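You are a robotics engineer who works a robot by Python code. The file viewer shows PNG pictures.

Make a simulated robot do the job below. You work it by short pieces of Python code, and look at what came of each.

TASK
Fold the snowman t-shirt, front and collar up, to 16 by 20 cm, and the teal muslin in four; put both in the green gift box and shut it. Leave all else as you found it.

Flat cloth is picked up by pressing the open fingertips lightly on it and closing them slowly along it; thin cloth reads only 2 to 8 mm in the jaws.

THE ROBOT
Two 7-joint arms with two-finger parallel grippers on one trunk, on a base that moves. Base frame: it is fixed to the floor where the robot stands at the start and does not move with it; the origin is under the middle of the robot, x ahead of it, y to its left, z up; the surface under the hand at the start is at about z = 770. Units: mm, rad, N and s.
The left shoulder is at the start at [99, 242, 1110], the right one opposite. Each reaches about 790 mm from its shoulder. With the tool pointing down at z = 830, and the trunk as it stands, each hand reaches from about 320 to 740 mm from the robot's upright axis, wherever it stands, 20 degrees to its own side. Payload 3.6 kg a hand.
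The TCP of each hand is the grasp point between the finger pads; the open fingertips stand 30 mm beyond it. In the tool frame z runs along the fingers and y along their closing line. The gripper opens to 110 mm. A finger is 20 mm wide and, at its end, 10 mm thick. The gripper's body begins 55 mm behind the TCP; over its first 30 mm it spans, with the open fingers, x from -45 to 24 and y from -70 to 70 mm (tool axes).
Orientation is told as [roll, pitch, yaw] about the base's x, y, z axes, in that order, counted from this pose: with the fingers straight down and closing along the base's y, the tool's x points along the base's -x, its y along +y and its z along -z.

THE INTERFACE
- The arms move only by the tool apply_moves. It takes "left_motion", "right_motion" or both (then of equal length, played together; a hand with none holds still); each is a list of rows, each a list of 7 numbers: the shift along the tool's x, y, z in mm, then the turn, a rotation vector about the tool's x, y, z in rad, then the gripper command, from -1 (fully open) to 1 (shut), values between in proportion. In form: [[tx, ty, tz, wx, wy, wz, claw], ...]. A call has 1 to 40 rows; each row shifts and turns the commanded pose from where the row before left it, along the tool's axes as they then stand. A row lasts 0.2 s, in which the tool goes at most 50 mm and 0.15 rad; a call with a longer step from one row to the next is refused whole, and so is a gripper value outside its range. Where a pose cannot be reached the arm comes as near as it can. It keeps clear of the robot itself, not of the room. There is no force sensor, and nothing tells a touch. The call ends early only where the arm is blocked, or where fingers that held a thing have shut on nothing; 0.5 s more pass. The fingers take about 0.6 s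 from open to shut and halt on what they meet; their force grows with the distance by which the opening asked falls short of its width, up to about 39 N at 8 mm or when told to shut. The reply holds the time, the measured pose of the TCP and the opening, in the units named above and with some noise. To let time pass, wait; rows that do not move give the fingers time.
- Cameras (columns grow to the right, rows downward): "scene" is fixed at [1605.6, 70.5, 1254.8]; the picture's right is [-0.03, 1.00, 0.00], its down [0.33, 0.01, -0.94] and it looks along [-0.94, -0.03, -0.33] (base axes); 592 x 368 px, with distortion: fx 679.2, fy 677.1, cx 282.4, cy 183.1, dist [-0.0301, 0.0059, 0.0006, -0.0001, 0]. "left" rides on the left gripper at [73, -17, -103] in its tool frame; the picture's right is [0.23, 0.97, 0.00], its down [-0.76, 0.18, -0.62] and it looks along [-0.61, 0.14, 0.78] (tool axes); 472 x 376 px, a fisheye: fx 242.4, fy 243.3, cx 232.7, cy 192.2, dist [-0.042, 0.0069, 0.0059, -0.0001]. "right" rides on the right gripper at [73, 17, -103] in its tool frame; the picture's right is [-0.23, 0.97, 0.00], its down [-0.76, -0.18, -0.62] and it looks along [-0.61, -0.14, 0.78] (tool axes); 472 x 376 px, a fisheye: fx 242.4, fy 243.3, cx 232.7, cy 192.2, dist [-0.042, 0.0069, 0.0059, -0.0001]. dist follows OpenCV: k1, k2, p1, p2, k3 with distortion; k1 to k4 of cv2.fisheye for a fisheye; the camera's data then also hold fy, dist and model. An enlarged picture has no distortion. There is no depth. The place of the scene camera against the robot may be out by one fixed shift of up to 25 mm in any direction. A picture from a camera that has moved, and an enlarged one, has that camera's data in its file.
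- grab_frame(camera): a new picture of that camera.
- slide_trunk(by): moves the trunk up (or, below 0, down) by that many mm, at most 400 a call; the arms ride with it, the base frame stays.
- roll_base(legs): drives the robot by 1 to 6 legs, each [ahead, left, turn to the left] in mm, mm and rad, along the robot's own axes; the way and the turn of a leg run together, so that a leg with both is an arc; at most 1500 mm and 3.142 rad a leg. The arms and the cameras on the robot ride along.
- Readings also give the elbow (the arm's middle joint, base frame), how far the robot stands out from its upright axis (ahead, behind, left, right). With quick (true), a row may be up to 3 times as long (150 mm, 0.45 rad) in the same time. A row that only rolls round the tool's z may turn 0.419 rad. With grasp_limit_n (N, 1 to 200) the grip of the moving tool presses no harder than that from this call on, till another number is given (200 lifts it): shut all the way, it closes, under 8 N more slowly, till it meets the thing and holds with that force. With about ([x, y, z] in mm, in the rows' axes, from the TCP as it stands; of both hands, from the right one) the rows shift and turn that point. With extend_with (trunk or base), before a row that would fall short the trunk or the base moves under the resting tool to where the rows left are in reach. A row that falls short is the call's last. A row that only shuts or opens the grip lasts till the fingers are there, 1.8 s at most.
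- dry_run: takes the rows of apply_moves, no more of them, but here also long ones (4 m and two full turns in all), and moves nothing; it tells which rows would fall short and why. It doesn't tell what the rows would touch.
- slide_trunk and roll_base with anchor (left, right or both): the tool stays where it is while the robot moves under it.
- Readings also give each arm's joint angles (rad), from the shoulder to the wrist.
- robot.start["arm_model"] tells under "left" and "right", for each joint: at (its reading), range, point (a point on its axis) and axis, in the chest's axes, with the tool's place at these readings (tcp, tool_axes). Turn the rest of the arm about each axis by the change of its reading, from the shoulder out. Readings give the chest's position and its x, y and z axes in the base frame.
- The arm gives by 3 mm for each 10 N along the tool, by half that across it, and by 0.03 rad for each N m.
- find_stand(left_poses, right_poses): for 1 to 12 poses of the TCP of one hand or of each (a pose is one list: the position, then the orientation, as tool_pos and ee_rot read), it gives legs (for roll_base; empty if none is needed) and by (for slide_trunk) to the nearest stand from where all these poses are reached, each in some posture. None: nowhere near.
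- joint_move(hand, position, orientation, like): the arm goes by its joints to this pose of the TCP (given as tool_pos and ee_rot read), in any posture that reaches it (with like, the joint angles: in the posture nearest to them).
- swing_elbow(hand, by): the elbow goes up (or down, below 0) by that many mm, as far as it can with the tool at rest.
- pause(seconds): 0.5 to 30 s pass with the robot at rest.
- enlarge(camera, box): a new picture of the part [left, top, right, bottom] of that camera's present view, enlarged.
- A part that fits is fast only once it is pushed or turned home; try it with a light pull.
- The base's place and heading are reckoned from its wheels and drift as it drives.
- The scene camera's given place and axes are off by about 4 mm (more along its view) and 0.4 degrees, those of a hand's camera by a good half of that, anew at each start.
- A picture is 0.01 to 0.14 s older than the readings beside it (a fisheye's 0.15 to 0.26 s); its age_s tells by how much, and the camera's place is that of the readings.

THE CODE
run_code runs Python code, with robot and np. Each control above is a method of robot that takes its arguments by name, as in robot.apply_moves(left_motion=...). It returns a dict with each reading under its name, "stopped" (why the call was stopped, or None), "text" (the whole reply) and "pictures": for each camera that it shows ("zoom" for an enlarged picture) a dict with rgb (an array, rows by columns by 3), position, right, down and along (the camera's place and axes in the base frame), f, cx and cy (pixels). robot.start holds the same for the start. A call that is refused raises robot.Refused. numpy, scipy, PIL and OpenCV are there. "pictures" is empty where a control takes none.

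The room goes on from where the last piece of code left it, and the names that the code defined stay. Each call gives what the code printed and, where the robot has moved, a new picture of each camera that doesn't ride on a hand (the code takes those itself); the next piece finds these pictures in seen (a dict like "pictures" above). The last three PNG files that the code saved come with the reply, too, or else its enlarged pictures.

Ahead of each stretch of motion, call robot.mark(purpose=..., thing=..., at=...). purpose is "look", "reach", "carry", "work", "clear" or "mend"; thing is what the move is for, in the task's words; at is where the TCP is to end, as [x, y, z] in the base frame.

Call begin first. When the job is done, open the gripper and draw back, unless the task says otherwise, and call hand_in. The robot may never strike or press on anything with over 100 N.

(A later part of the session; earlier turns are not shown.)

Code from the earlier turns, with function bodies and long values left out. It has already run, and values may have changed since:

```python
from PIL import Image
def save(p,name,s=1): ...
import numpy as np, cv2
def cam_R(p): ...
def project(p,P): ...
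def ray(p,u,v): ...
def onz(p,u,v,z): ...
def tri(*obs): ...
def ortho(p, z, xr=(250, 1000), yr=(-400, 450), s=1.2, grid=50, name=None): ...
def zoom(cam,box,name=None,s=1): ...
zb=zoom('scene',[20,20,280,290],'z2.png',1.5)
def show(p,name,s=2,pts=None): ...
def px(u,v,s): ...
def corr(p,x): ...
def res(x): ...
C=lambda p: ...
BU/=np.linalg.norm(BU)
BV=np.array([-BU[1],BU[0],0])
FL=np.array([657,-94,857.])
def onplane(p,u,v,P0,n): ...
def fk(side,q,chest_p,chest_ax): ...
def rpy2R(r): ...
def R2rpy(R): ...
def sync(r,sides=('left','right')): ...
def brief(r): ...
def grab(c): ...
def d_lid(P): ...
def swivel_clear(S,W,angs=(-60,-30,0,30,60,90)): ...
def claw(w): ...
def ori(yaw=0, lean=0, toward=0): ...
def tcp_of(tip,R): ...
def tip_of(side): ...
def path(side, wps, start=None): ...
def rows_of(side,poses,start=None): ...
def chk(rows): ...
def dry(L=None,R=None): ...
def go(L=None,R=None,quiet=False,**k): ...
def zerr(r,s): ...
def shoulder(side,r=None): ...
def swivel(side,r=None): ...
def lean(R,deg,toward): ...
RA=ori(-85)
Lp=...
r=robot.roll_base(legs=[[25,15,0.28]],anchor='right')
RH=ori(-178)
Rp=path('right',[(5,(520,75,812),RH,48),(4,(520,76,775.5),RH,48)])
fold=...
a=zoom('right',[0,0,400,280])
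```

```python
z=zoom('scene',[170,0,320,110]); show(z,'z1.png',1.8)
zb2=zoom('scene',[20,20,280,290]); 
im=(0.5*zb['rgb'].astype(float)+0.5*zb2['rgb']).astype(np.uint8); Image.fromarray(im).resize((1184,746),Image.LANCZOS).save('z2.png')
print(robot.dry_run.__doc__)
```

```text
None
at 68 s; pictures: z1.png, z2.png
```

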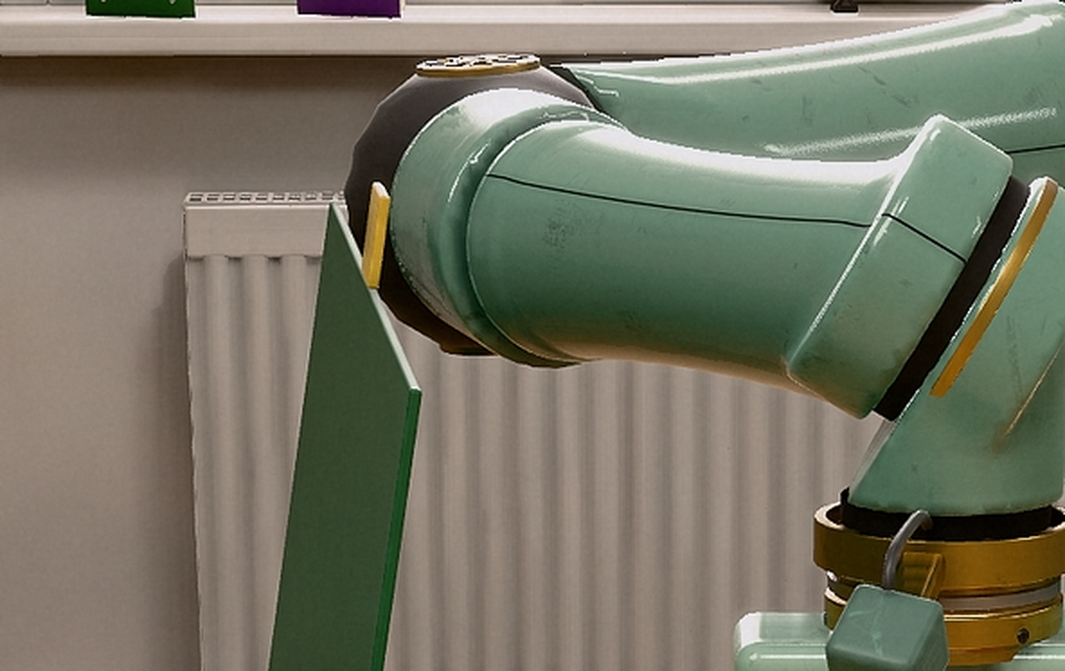

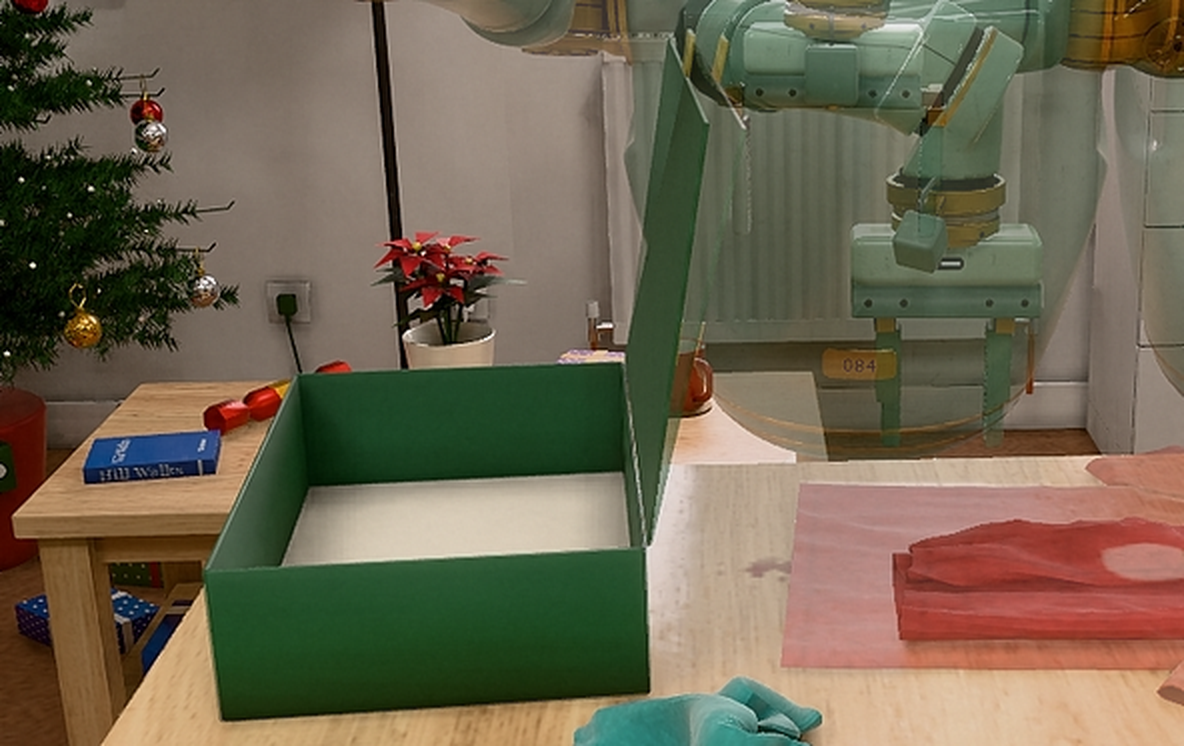

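```python
robot.mark(purpose='mend',thing='green gift box',at=[523,66,908])
r=robot.swing_elbow(hand='right',by=140); brief(r); print(swivel('right'))
z=zoom('scene',[170,0,320,110]); show(z,'z1.png',1.3)
```

```text
t 69.8 stopped None base [-54.7, 415.1, 0.174] chest [44.9, 424.9, 1115.1]
  left [441.9, 659.8, 959.2] [0.0, 0.007, -1.201] open 49.7 elbow [233.0, 880.9, 1127.1] err [-1.4 -0.8  0.3]
     q [1.848, 0.654, -1.501, 1.787, 2.3, -2.032, 0.438]
  right [522.4, 66.4, 907.9] [-0.001, 0.005, -3.096] open 51.3 elbow [254.0, -57.1, 1190.0] err [-0.7  0.4 -0.2]
     q [2.539, 1.141, -2.553, 1.731, -1.759, 1.466, 0.115]
(24, 95)
at 70 s; pictures: scene, z1.png
```

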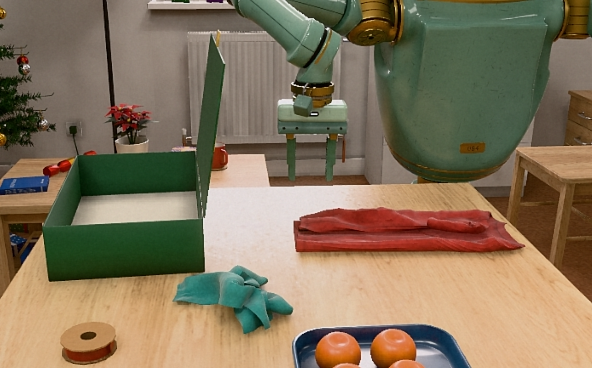

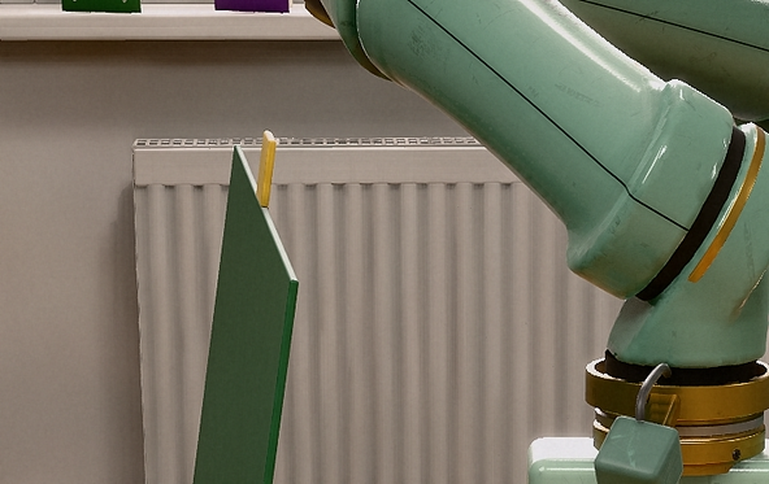

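```python
zc=C(z)
a_=onplane(zc,*px(296,281,1.3),FL,BU); ang=np.arctan2((a_-FL)@BV,(a_-FL)[2]); print(a_,np.degrees(ang))
LD=np.cos(ang)*np.array([0,0,1.])+np.sin(ang)*BV
print(swivel_clear(shoulder('right'),(520,76,998),(-30,-15,0,15,30)))
Rp=path('right',[(5,(520,75,812),RH,48),(4,(520,76,776),RH,48)])
if dry(None,Rp):
    robot.mark(purpose='reach',thing='snowman t-shirt',at=[520,76,806])
    r=go(None,Rp); print(swivel('right'))
    a=zoom('right',[110,40,350,240]); show(a,'z1.png',1.6); show(zoom('scene',[280,190,380,260]),'z2.png',1.6)
```

```text
[ 649.57384121  -57.07548823 1092.7878184 ] 9.07554461972375
(464, [123, 94, 75, 69, 94])
R (np.float64(15.4), np.float64(0.002), 9)
every row is in reach
t 72.1 stopped None base [-54.7, 415.1, 0.174] chest [44.8, 425.2, 1114.7]
  left [441.7, 660.1, 959.3] [0.002, 0.006, -1.201] open 49.7 elbow [233.0, 880.9, 1127.1] err [-1.6 -0.5  0.4]
     q [1.852, 0.654, -1.503, 1.787, 2.3, -2.032, 0.438]
  right [518.7, 75.9, 806.2] [0.002, 0.002, -3.107] open 48.3 elbow [272.1, -57.0, 1122.1] err [-1.3 -0.1  0.2]
     q [2.005, 1.182, -2.183, 1.689, -1.932, 1.34, 0.244]
(20, 80)
at 72 s; pictures: scene, z1.png, z2.png
```

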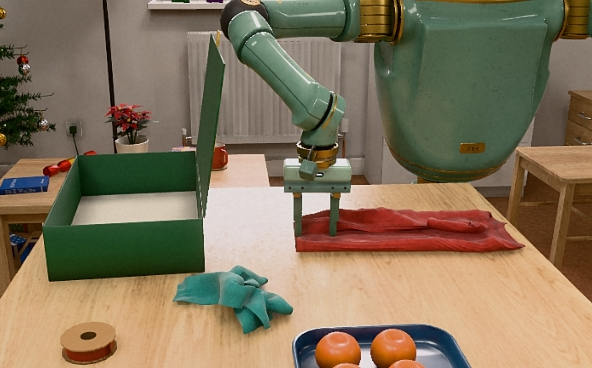

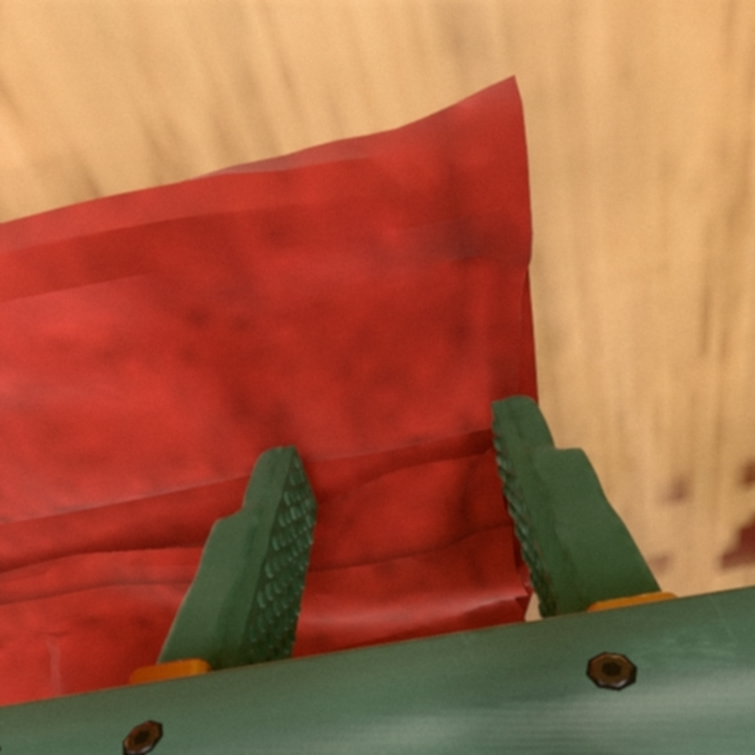

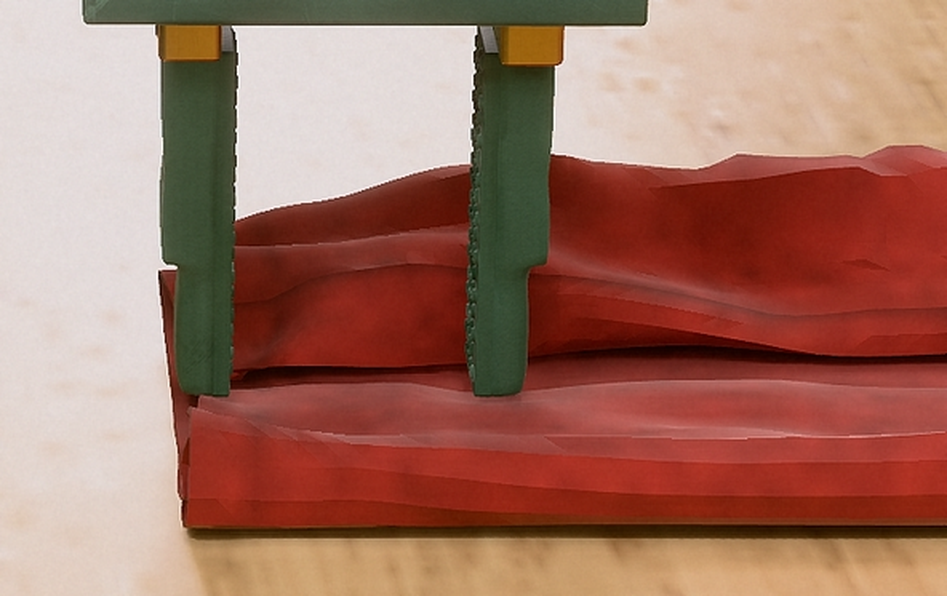

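```python
ortho(a,777,(470,570),(20,130),7,grid=10,name='o1.png')
robot.mark(purpose='work',thing='snowman t-shirt',at=[519,120,850])
r=go(None,path('right',[(1,(520.5,76,774),RH,48),(10,(520,95,774),RH,0),(3,None,None,0)]))
if r['right_opening']>3:
    r=go(None,path('right',[(2,(520,98,786),RH,0),(4,(518,130,828),lean(RH,4,92),0)])); print(swivel('right'))
a=zoom('right',[60,20,400,260]); show(a,'z1.png',1.8); show(zoom('scene',[280,160,420,260]),'z2.png',1.8)
```

```text
t 80.1 stopped None base [-54.7, 415.1, 0.174] chest [44.6, 425.2, 1114.7]
  left [441.5, 660.0, 959.4] [0.002, 0.006, -1.201] open 49.7 elbow [233.0, 880.9, 1127.1] err [-1.8 -0.6  0.5]
     q [1.852, 0.654, -1.503, 1.787, 2.3, -2.032, 0.438]
  right [519.7, 93.8, 805.6] [0.003, -0.002, -3.108] open 6.2 elbow [281.8, -48.9, 1123.0] err [-0.3 -1.2  1.6]
     q [1.991, 1.145, -2.171, 1.7, -1.936, 1.34, 0.297]
t 81.9 stopped None base [-54.7, 415.0, 0.174] chest [45.1, 425.1, 1114.7]
  left [441.8, 659.8, 959.3] [0.0, 0.007, -1.201] open 49.7 elbow [233.0, 880.9, 1127.1] err [-1.5 -0.8  0.4]
     q [1.852, 0.654, -1.503, 1.787, 2.302, -2.032, 0.44]
  right [516.4, 131.6, 857.6] [0.065, 0.002, -3.107] open 4.6 elbow [291.9, -37.0, 1147.2] err [-1.5 -0.5 -0.3]
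     q [2.117, 1.084, -2.162, 1.812, -2.002, 1.52, 0.386]
(19, 105)
at 82 s; pictures: scene, o1.png, z1.png, z2.png
```

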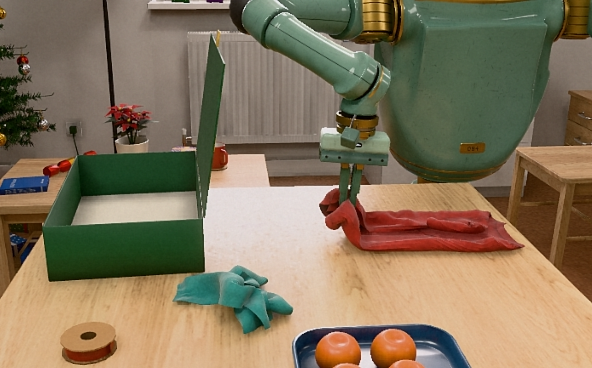

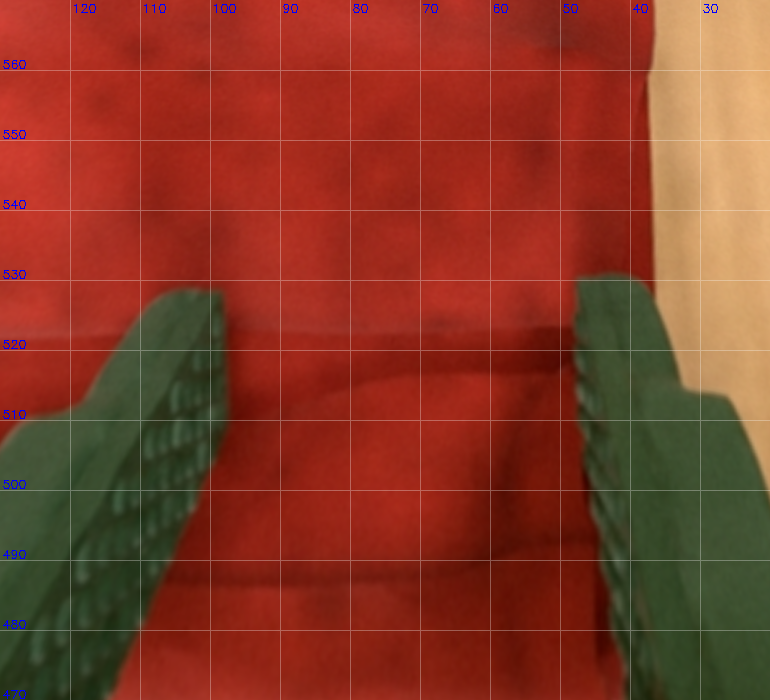

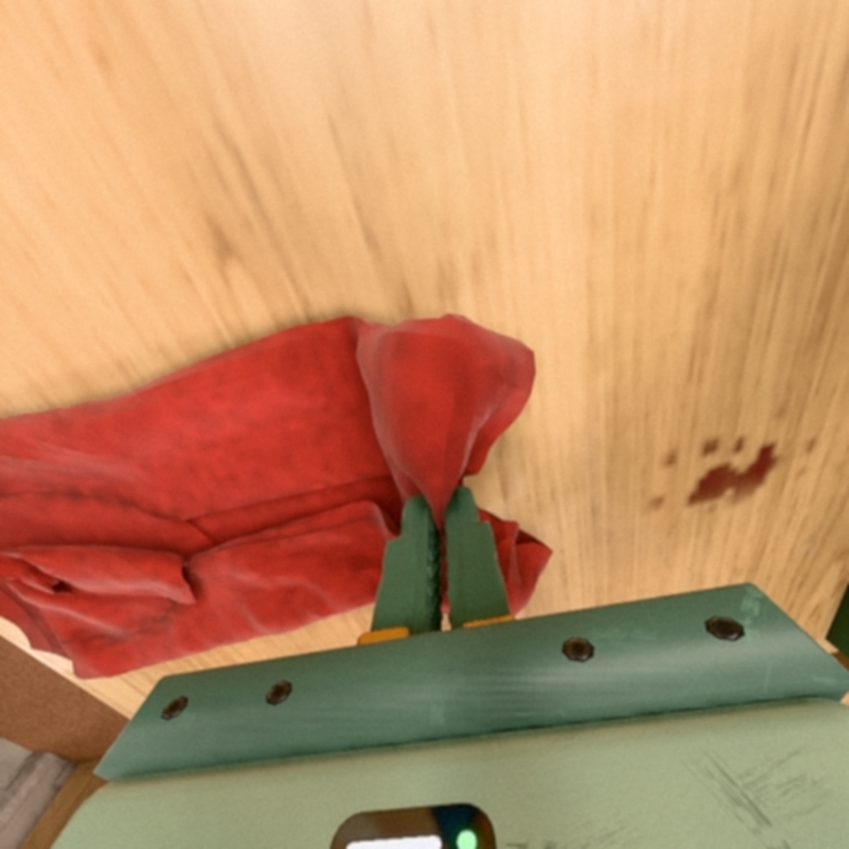

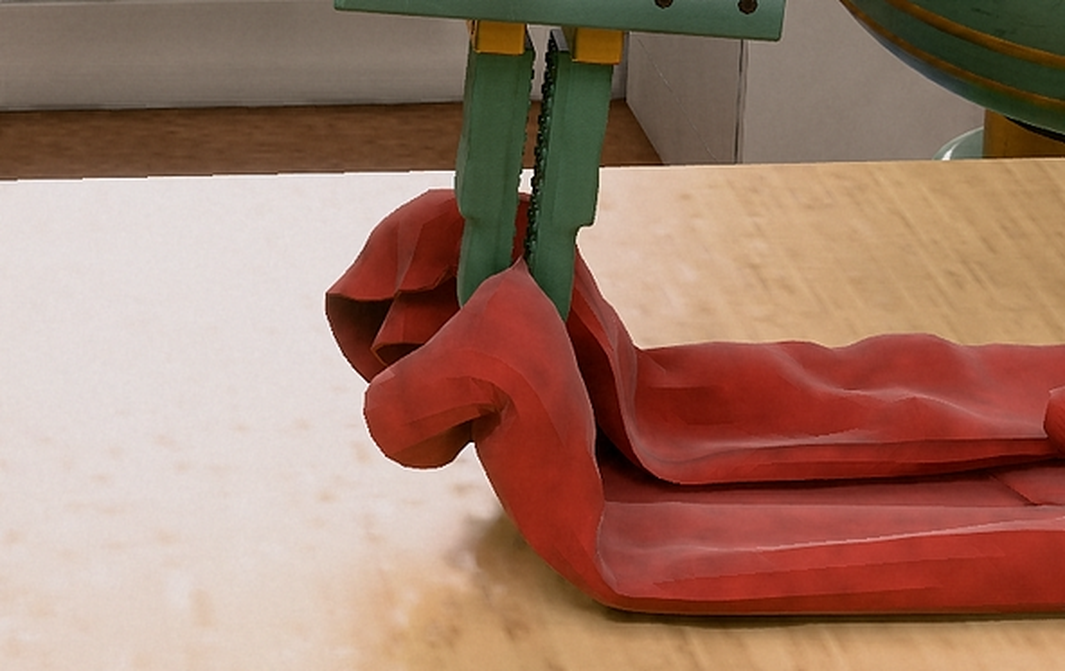

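```python
robot.mark(purpose='work',thing='snowman t-shirt',at=[506,395,838])
Rp=path('right',[(7,(513,232,893),lean(RH,25,92),0),(5,(509,305,870),lean(RH,45,92),0),(6,(505,366,822),lean(RH,62,92),0)])
if dry(None,Rp):
    r=go(None,Rp); print(swivel('right'))
    a=zoom('right',[60,20,400,260]); show(a,'z1.png',1.8); show(zoom('scene',[380,150,560,270]),'z2.png',2); b=zoom('left',[100,60,360,260]); show(b,'z3.png',1.6)
```

```text
R (np.float64(22.9), np.float64(0.07), 18)
every row is in reach
t 87.0 stopped None base [-54.7, 415.1, 0.174] chest [45.3, 425.8, 1114.4]
  left [441.9, 659.8, 959.2] [0.0, 0.007, -1.201] open 49.7 elbow [233.0, 880.9, 1127.1] err [-1.4 -0.8  0.3]
     q [1.854, 0.654, -1.503, 1.787, 2.302, -2.032, 0.44]
  right [502.6, 393.6, 836.7] [1.082, 0.005, -3.105] open 4.3 elbow [353.0, 356.1, 1089.9] err [-1.5  1.1  0.6]
     q [1.808, -0.309, -2.468, 0.883, -2.327, 2.489, 0.202]
(53, 460)
at 87 s; pictures: scene, z1.png, z2.png, z3.png
```

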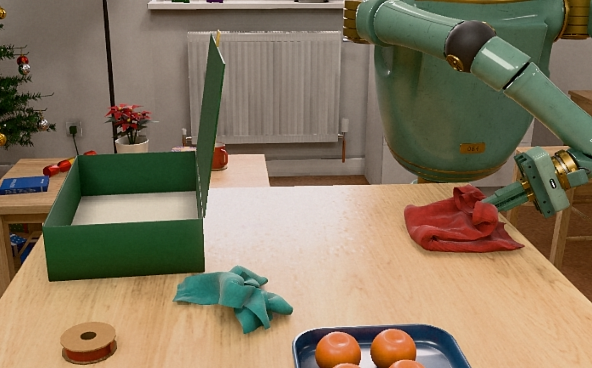

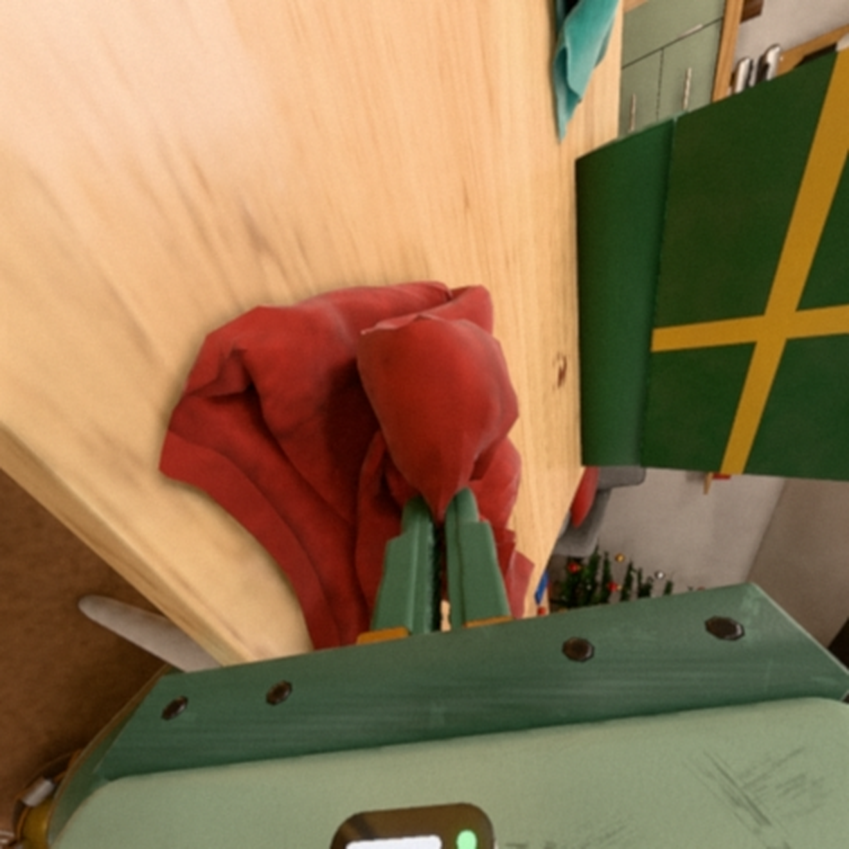

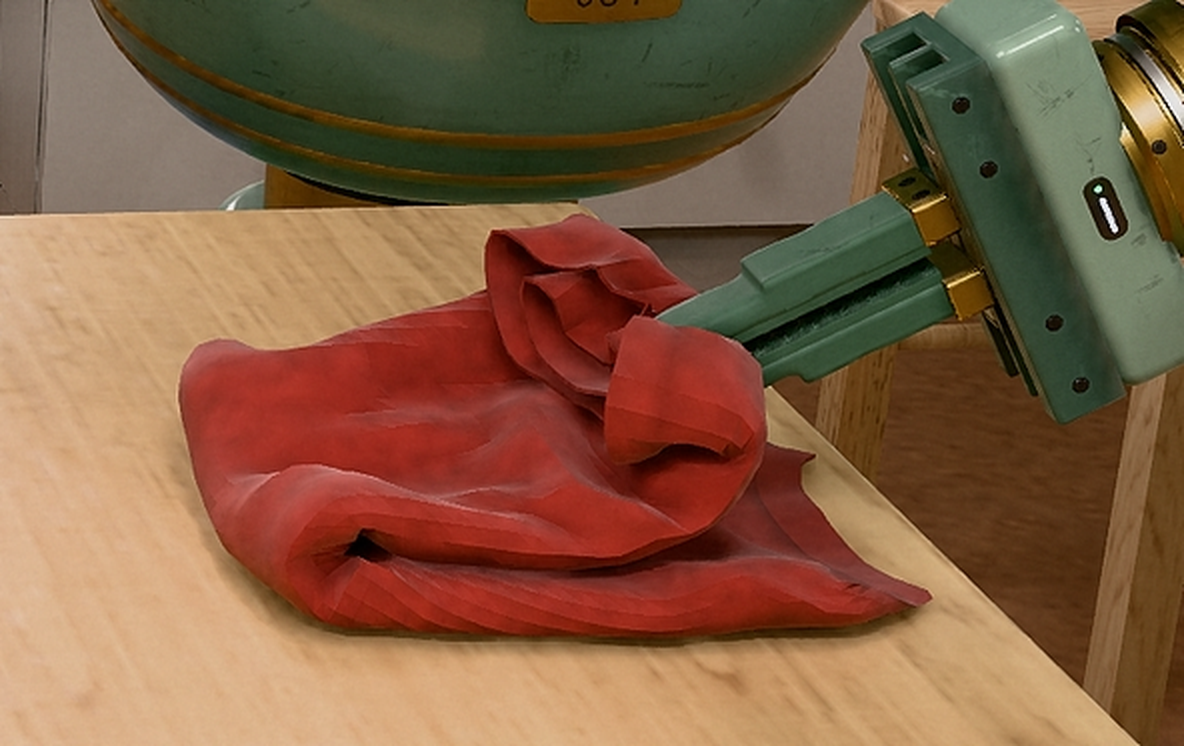

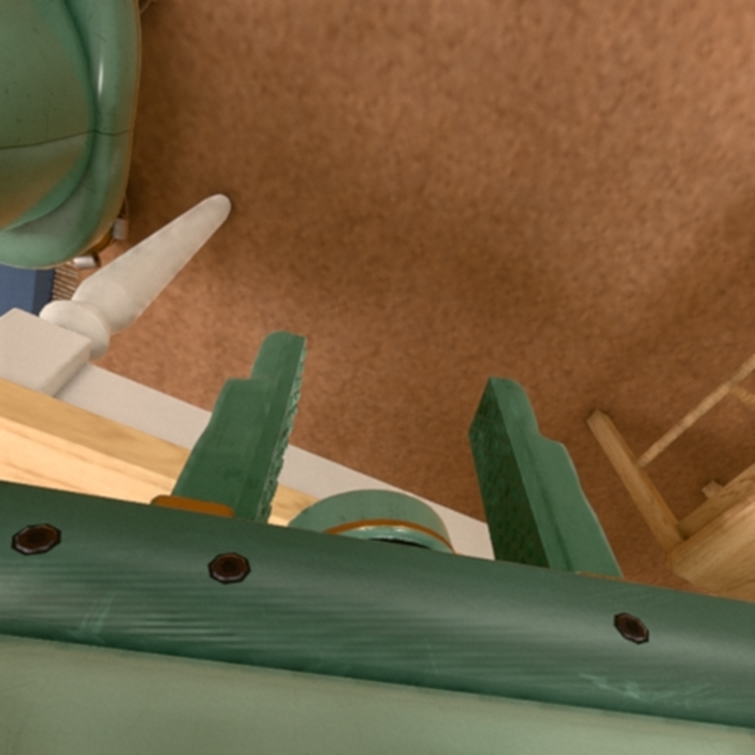

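```python
z=C(zoom('scene',[380,150,560,270]))
for uv,x in (((179,390),450),((213,520),540),((300,605),575),((931,596),552),((814,455),453),((765,420),560)):
    print(uv,onplane(z,*px(*uv,2),np.array([x,0,0.]),np.array([1.,0,0])).round())
print(onplane(z,*px(700,340,2),np.array([512,0,0.]),np.array([1.,0,0])).round(), tip_of('right'))
```

```text
(179, 390) [450. 244. 788.]
(213, 520) [540. 242. 785.]
(300, 605) [575. 261. 776.]
(931, 596) [552. 437. 772.]
(814, 455) [453. 432. 772.]
(765, 420) [560. 384. 827.]
[512. 378. 831.] [505. 366. 822.]
at 87 s; pictures: 145_zoom.png
```

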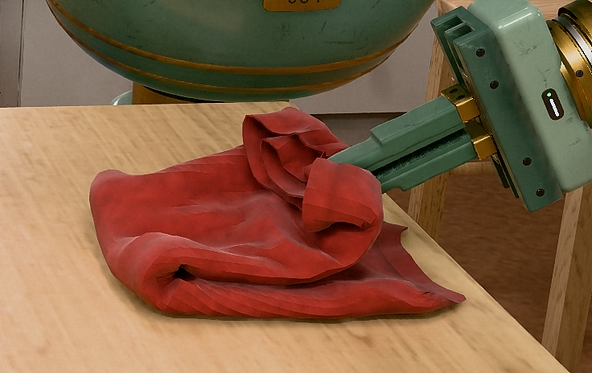

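```python
Rp=path('right',[(3,(505,368,828),lean(RH,60,92),26),(4,(505,410,832),lean(RH,45,92),30),(4,(505,450,850),lean(RH,30,92),34),(5,(505,420,900),lean(RH,10,92),44)])
if dry(None,Rp):
    robot.mark(purpose='clear',thing='snowman t-shirt',at=[505,425,930])
    r=go(None,Rp)
    a=zoom('right',[100,0,460,280]); show(a,'z1.png',1.8); z=C(zoom('scene',[380,160,560,270])); show(z,'z2.png',2); ortho(a,800,(380,640),(200,480),3,grid=20,name='o1.png')
```

```text
R (np.float64(19.6), np.float64(0.07), 16)
right hand would fall short: row 10 (row 10: the arm would meet the other arm; short by 11.0 mm and 0.07 rad; another posture of the arm reaches the last pose; with extend_with the robot looks for a place from which the rows are in reach)
at 87 s; pictures: scene
```

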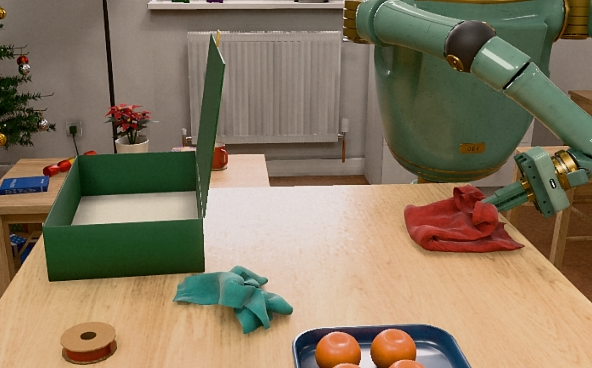

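```python
Lp=path('left',[(8,(340,720,955),None,50),(8,(320,730,960),None,50)])
if dry(Lp,Rp):
    robot.mark(purpose='clear',thing='snowman t-shirt',at=[505,425,930])
    r=go(Lp,Rp)
    a=zoom('right',[100,0,460,280]); show(a,'z1.png',1.8); z=C(zoom('scene',[380,160,560,270])); show(z,'z2.png',2); ortho(a,800,(380,640),(200,480),3,grid=20,name='o1.png')
```

```text
L (np.float64(21.1), np.float64(0.0), 16)
R (np.float64(19.6), np.float64(0.07), 16)
every row is in reach
t 91.6 stopped None base [-54.6, 415.1, 0.174] chest [45.3, 425.8, 1114.3]
  left [317.8, 731.6, 989.4] [0.004, 0.007, -1.201] open 49.7 elbow [117.9, 958.8, 1141.9] err [-2.3  1.7 -0.6]
     q [1.981, 1.096, -1.508, 2.26, 2.47, -2.077, 0.506]
  right [503.0, 426.4, 929.3] [0.174, 0.005, -3.11] open 44.3 elbow [397.0, 185.8, 1137.9] err [-1.8  1.2 -0.2]
     q [1.897, 0.295, -1.665, 1.51, -2.234, 2.073, 0.648]
at 92 s; pictures: scene, z1.png, z2.png, o1.png
```

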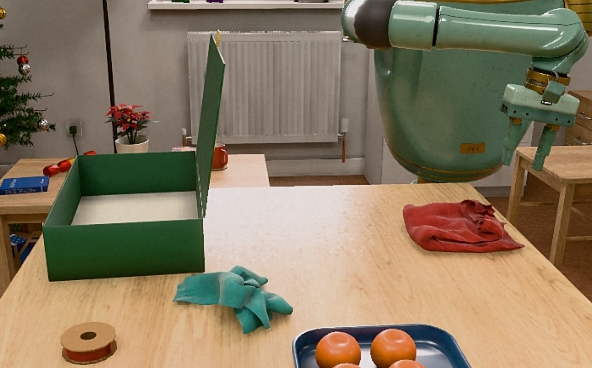

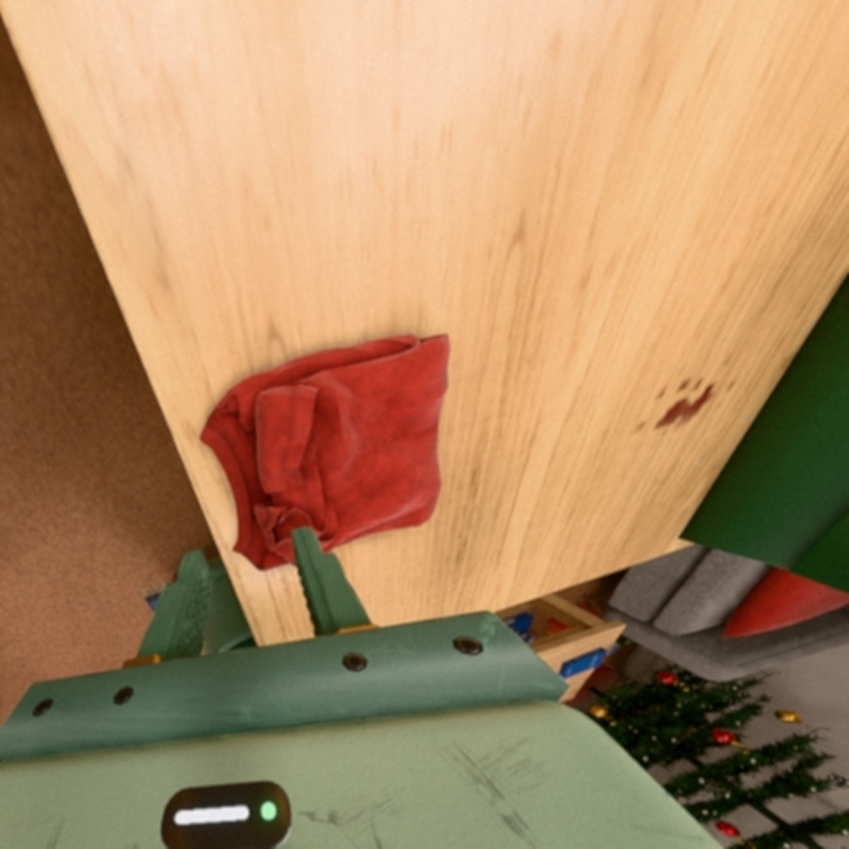

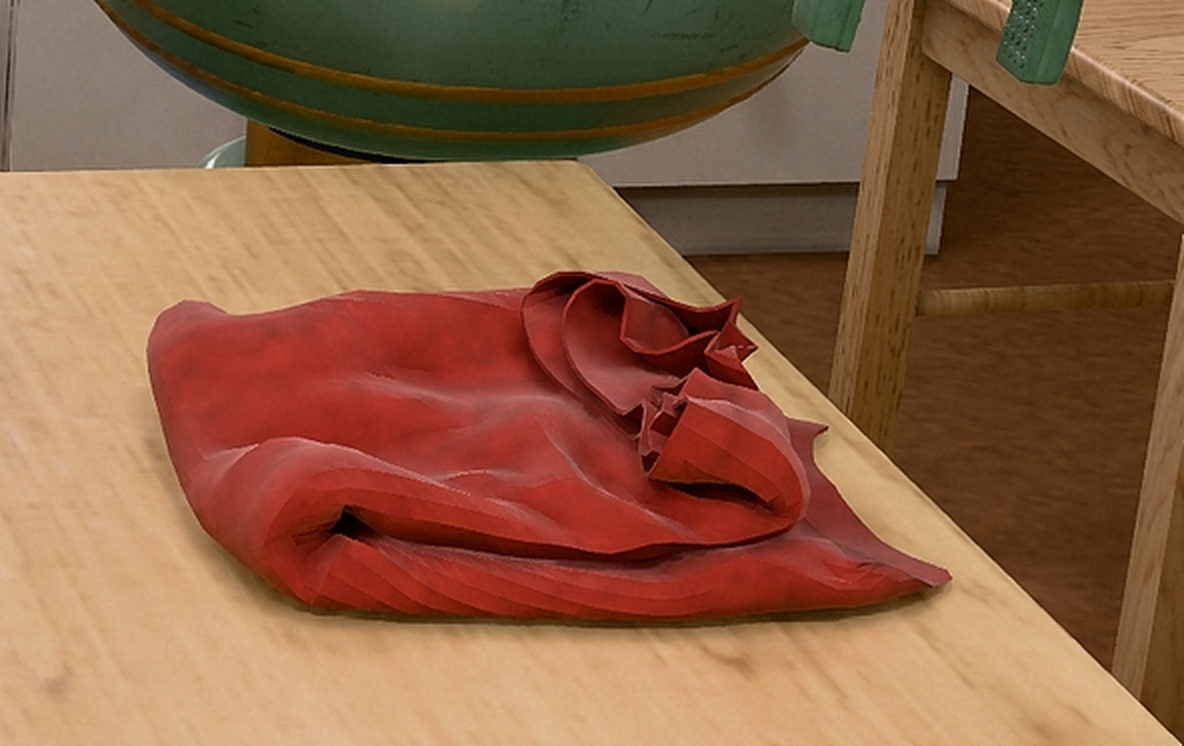

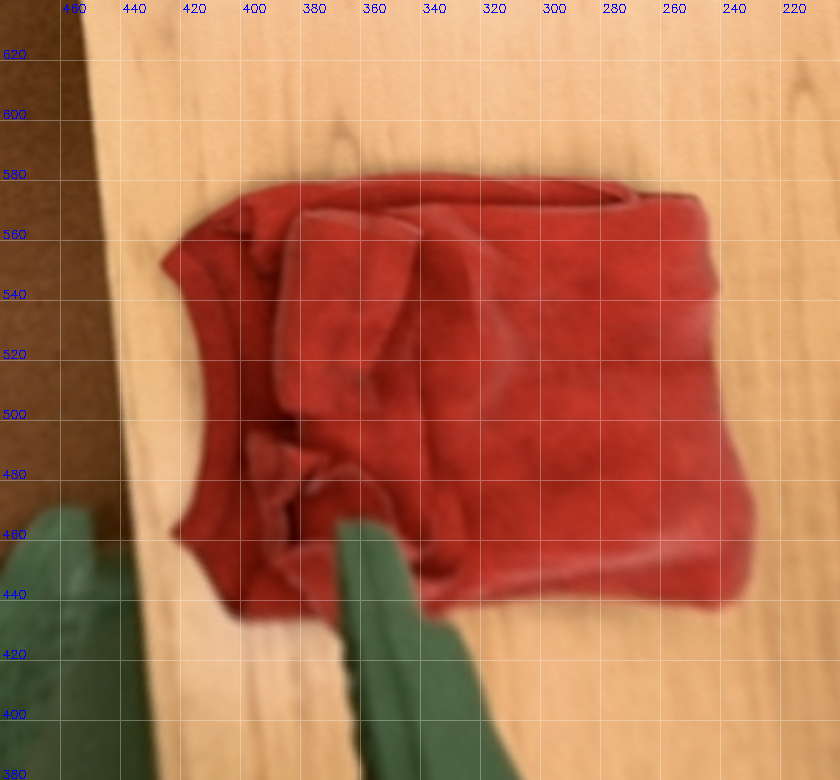

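```python
def scoop(w,th,yup=286,x=509,zlow=772.5):
    t=np.radians(th); return np.array([x,yup-w/2*np.cos(t),zlow+(w/2+10)*np.sin(t)]),lean(RH,th,-88)
p0,Rs0=scoop(60,14)
Rp=path('right',[(9,(508,268,850),lean(RH,10,-88),60),(6,p0,Rs0,60)])
cl=[(3,*scoop(48,15.5),48),(3,*scoop(36,18),36),(3,*scoop(24,22),24),(3,*scoop(13,28),12),(3,None,None,0)]
print([swivel_clear(shoulder('right'),p-192*R[:,2],(-15,0,15,30)) for p,R,g in [Rp[-1],path('right',cl,start=Rp[-1])[-1]]])
if dry(None,Rp+path('right',cl,start=Rp[-1])):
    robot.mark(purpose='reach',thing='snowman t-shirt',at=list(Rp[-1][0].round()))
    r=go(None,Rp); print(swivel('right'))
    a=zoom('right',[100,20,380,260]); show(a,'z1.png',1.6); z=C(zoom('scene',[370,160,550,270])); show(z,'z2.png',2)
```

```text
[(440, [128, 110, 110, 138]), (448, [123, 105, 100, 123])]
R (np.float64(26.6), np.float64(0.039), 30)
every row is in reach
t 94.9 stopped None base [-54.7, 415.1, 0.174] chest [45.2, 425.5, 1114.3]
  left [317.8, 731.6, 989.4] [0.004, 0.007, -1.201] open 49.7 elbow [117.9, 958.8, 1141.9] err [-2.3  1.7 -0.6]
     q [1.981, 1.096, -1.508, 2.258, 2.468, -2.077, 0.506]
  right [507.6, 250.7, 810.7] [-0.241, 0.0, -3.105] open 58.3 elbow [311.0, -13.9, 1047.9] err [-1.7  1.1 -0.6]
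     q [1.463, 0.99, -1.471, 1.801, -2.084, 1.466, 0.501]
(-1, 115)
at 95 s; pictures: scene, z1.png, z2.png
```

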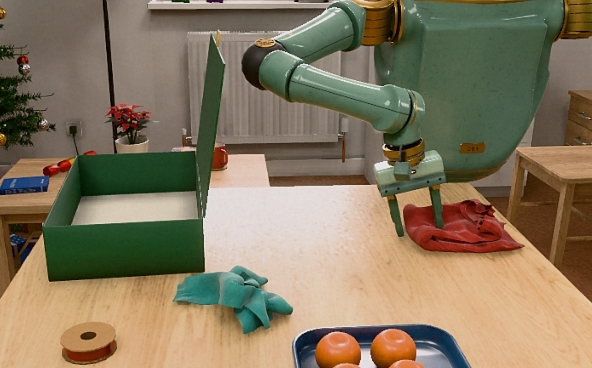

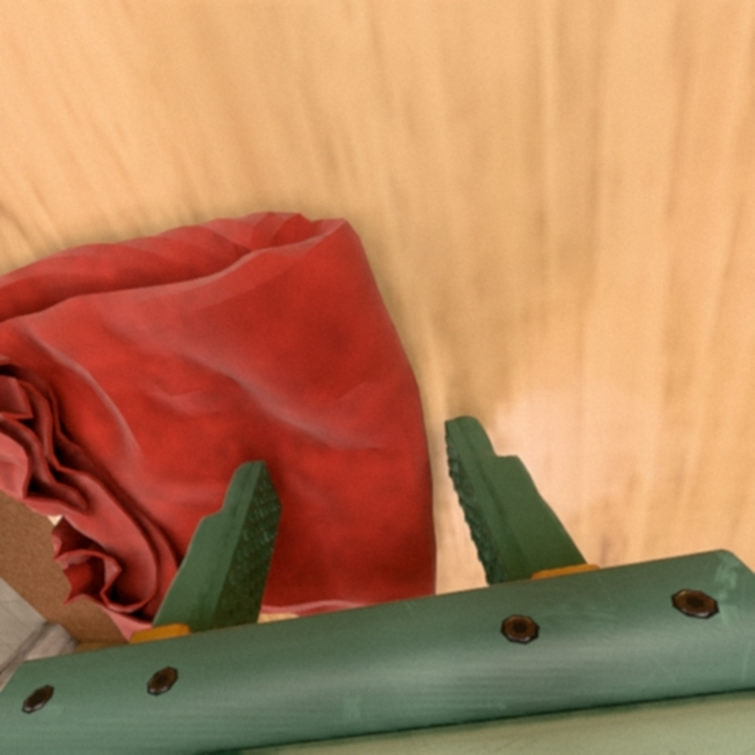

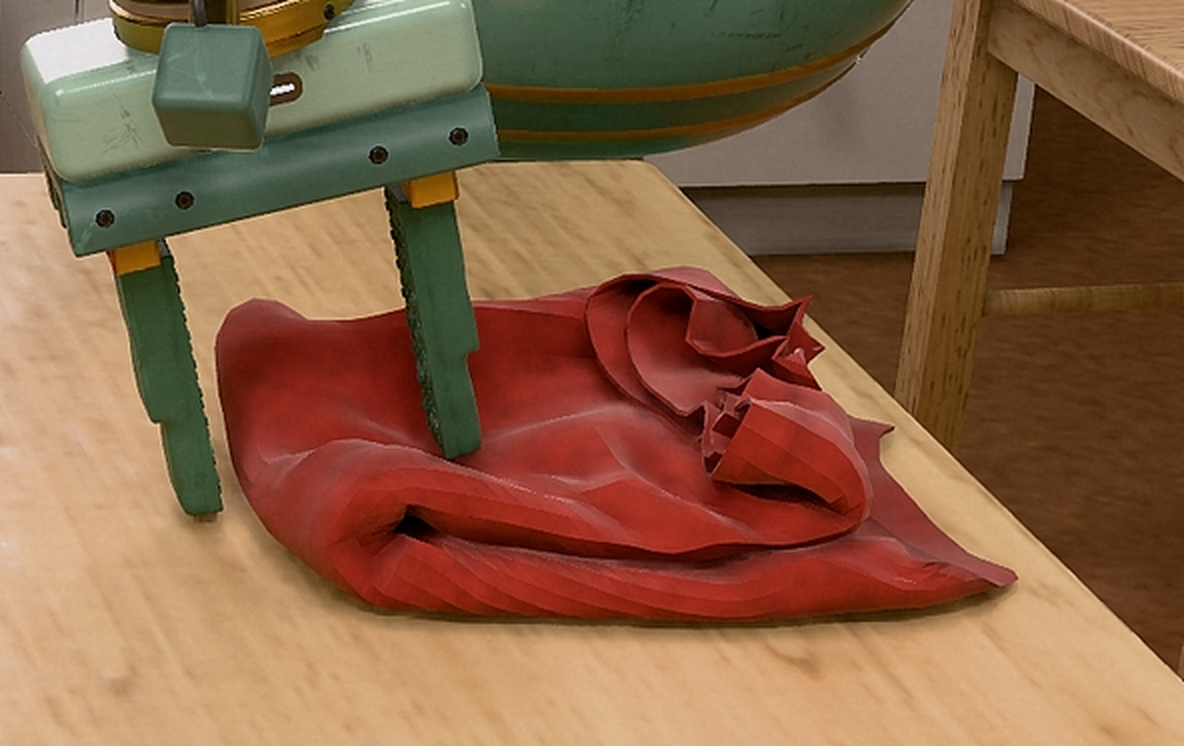

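```python
cl=[(3,*scoop(48,14.5),48),(3,*scoop(36,16),36),(3,*scoop(24,20),24),(3,*scoop(13,26),12),(3,None,None,0)]
robot.mark(purpose='work',thing='snowman t-shirt',at=[509,267,810])
r=go(None,path('right',cl))
a=zoom('right',[100,20,380,260]); show(a,'z1.png',1.6); z=C(zoom('scene',[370,160,550,270])); show(z,'z2.png',2)
```

```text
t 103.8 stopped None base [-54.7, 415.1, 0.174] chest [45.0, 425.6, 1114.4]
  left [317.6, 731.7, 989.5] [0.004, 0.007, -1.201] open 49.7 elbow [117.9, 958.8, 1141.9] err [-2.5  1.8 -0.5]
     q [1.981, 1.096, -1.508, 2.258, 2.468, -2.077, 0.506]
  right [508.1, 268.0, 807.4] [-0.459, -0.002, -3.11] open 8.1 elbow [298.1, -22.0, 1030.9] err [-1.4  1.   0.7]
     q [1.335, 1.018, -1.356, 1.77, -1.894, 1.285, 0.433]
at 104 s; pictures: scene, z1.png, z2.png
```

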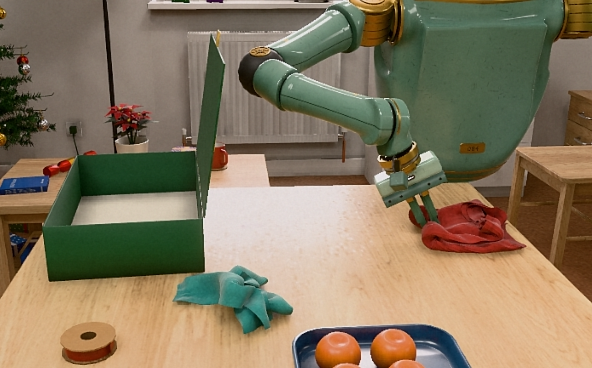

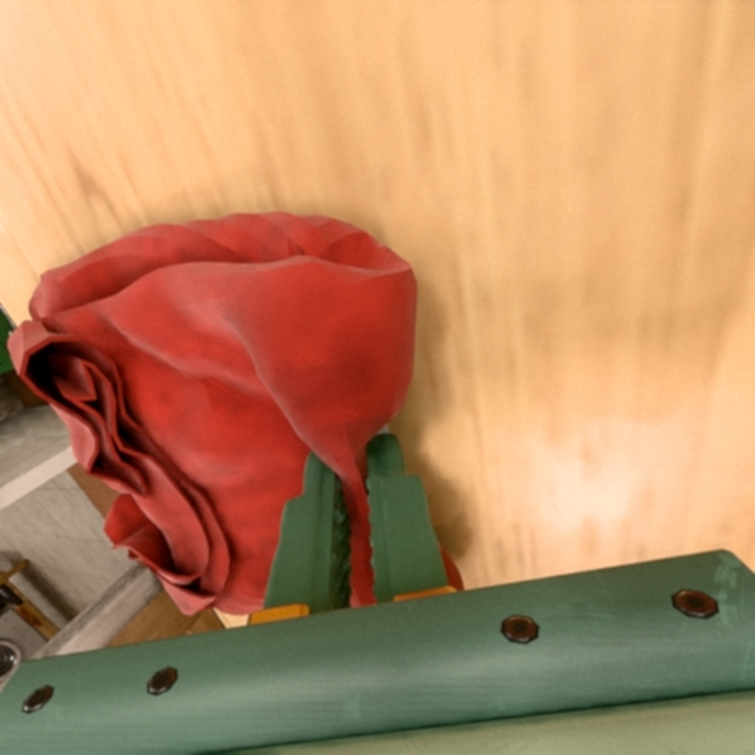

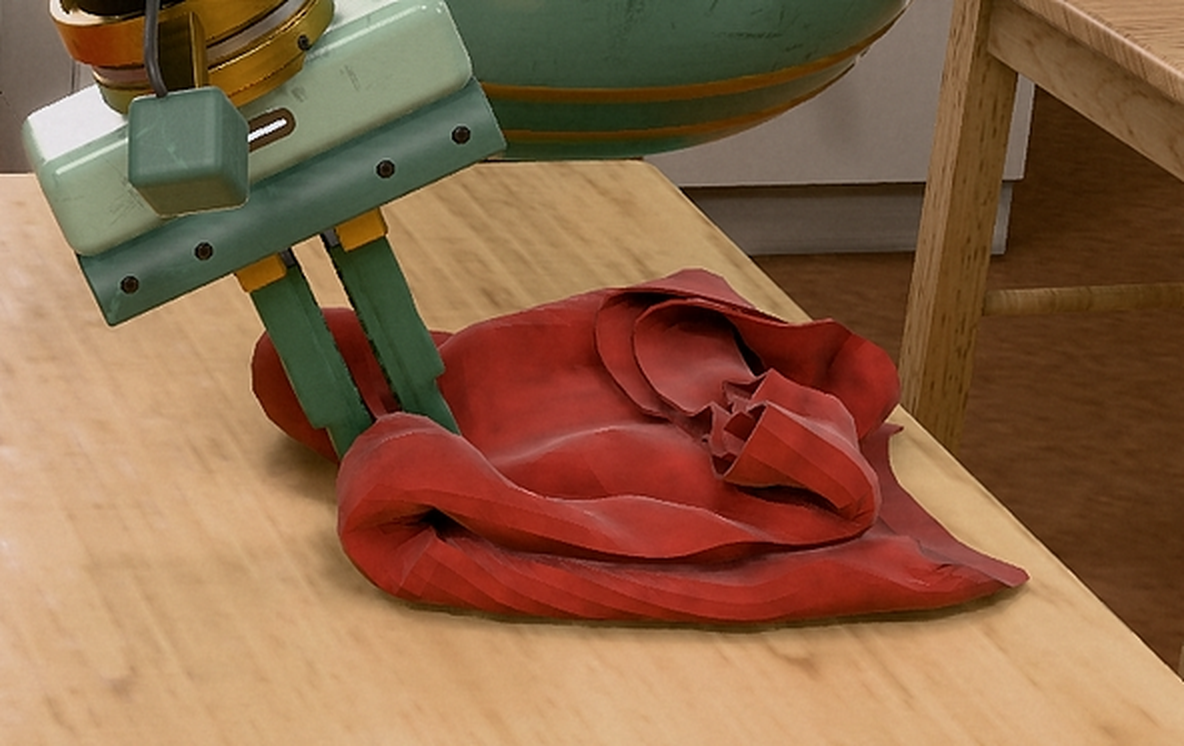

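```python
robot.mark(purpose='carry',thing='snowman t-shirt',at=[480,290,1040])
Rp=path('right',[(3,(508,283,803),lean(RH,26,-88),0),(7,(500,305,915),lean(RH,12,-88),0),(7,(480,295,1010),RH,0)])
if dry(None,Rp):
    r=go(None,Rp)
    a=zoom('right',[100,20,380,260]); show(a,'z1.png',1.6); z=C(zoom('scene',[380,40,560,240])); show(z,'z2.png',2); b=zoom('left',[60,100,300,300]); show(b,'z3.png',1.3)
```

```text
R (np.float64(19.0), np.float64(0.035), 17)
every row is in reach
t 108.0 stopped None base [-54.7, 415.1, 0.174] chest [45.1, 425.6, 1114.3]
  left [317.7, 731.6, 989.4] [0.004, 0.007, -1.201] open 49.7 elbow [117.9, 958.8, 1141.9] err [-2.4  1.7 -0.6]
     q [1.981, 1.094, -1.508, 2.258, 2.468, -2.077, 0.506]
  right [477.7, 295.8, 1040.4] [0.005, 0.004, -3.108] open 7.3 elbow [347.1, 38.0, 1179.9] err [-2.3  0.8  0.4]
     q [2.086, 0.784, -1.525, 1.864, -2.084, 2.178, 0.485]
at 109 s; pictures: scene, z1.png, z2.png, z3.png
```

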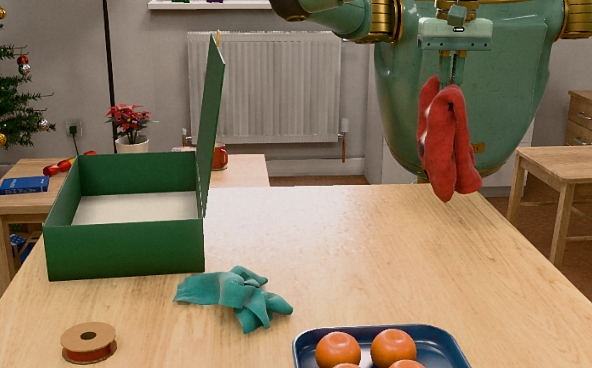

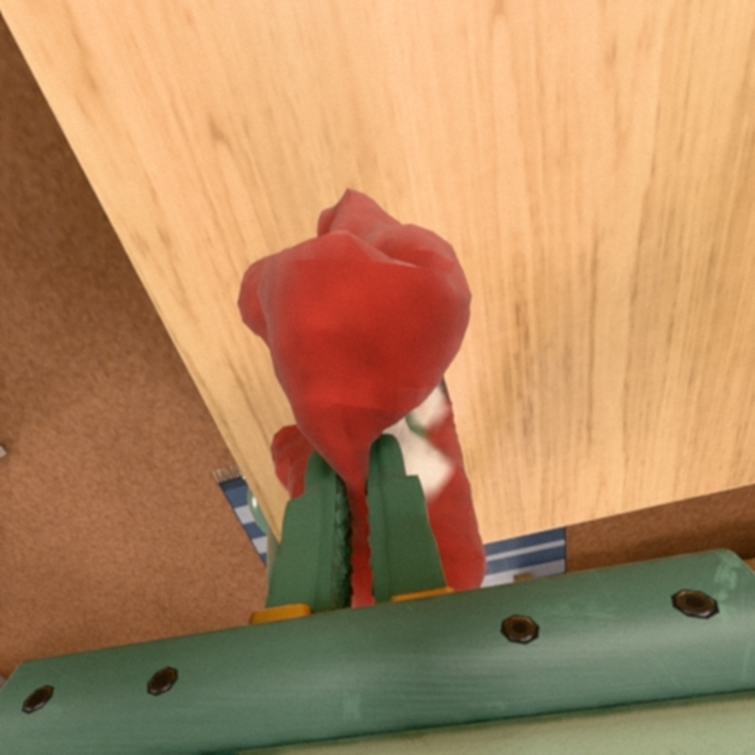

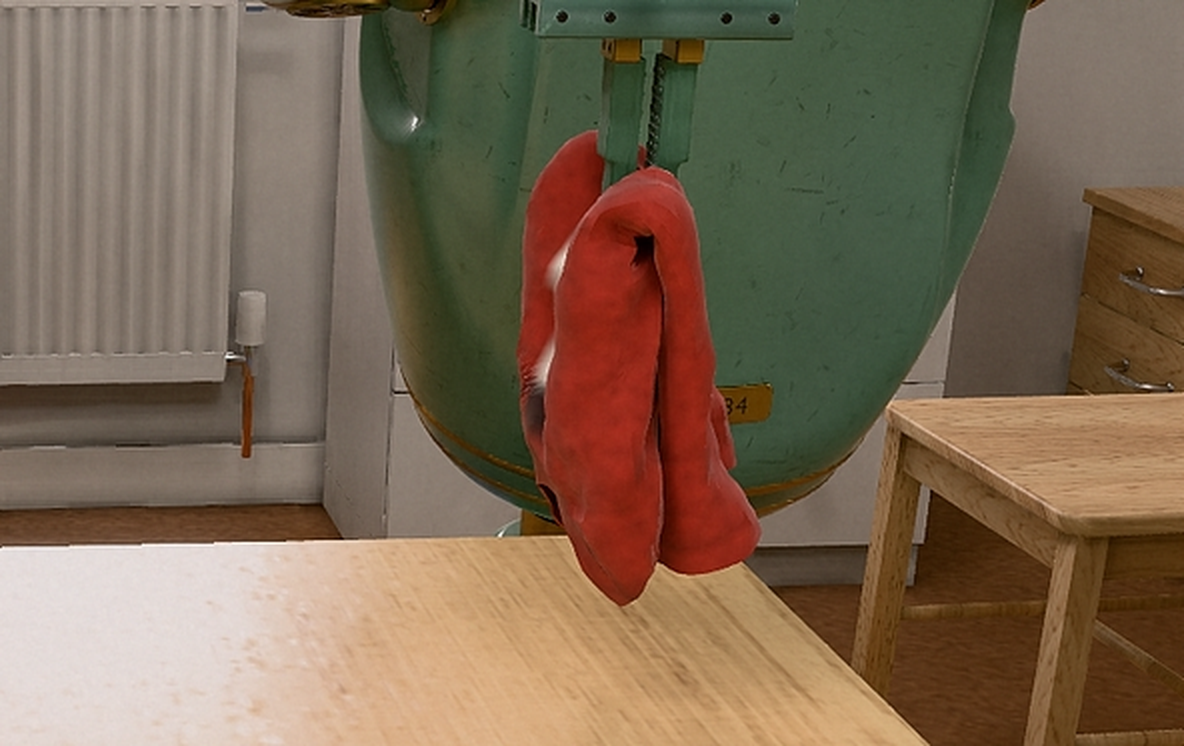

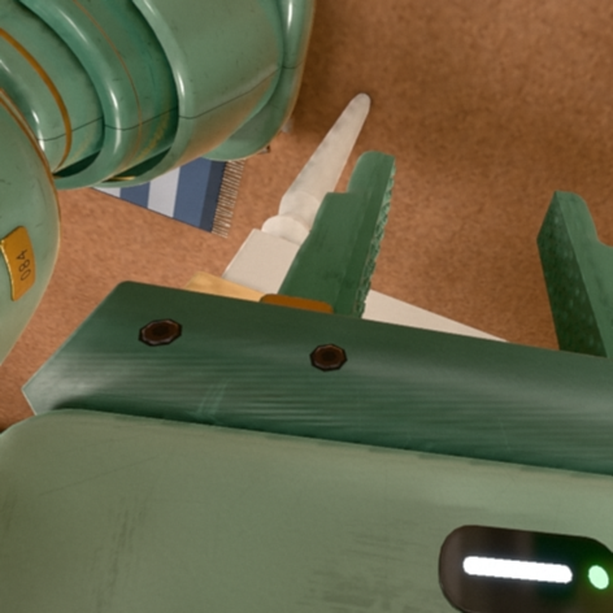

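```python
robot.mark(purpose='carry',thing='snowman t-shirt',at=[240,132,1095])
Rp=path('right',[(11,(360,225,1045),ori(-122),0),(11,(240,132,1065),ori(-66),0)])
if dry(None,Rp):
    r=go(None,Rp); print(swivel('right'))
    z=C(zoom('scene',[270,10,420,160])); show(z,'z2.png',2)
    for n,uv in dict().items(): pass
```

```text
R (np.float64(14.5), np.float64(0.089), 22)
right hand would fall short: row 22 (row 22: joint 4 at its end (1 is at the shoulder); short by 8.0 mm and 0.052 rad; the last pose is in reach with the trunk moved by -50.0 mm; with extend_with the robot looks for a place from which the rows are in reach)
at 109 s; pictures: scene
```

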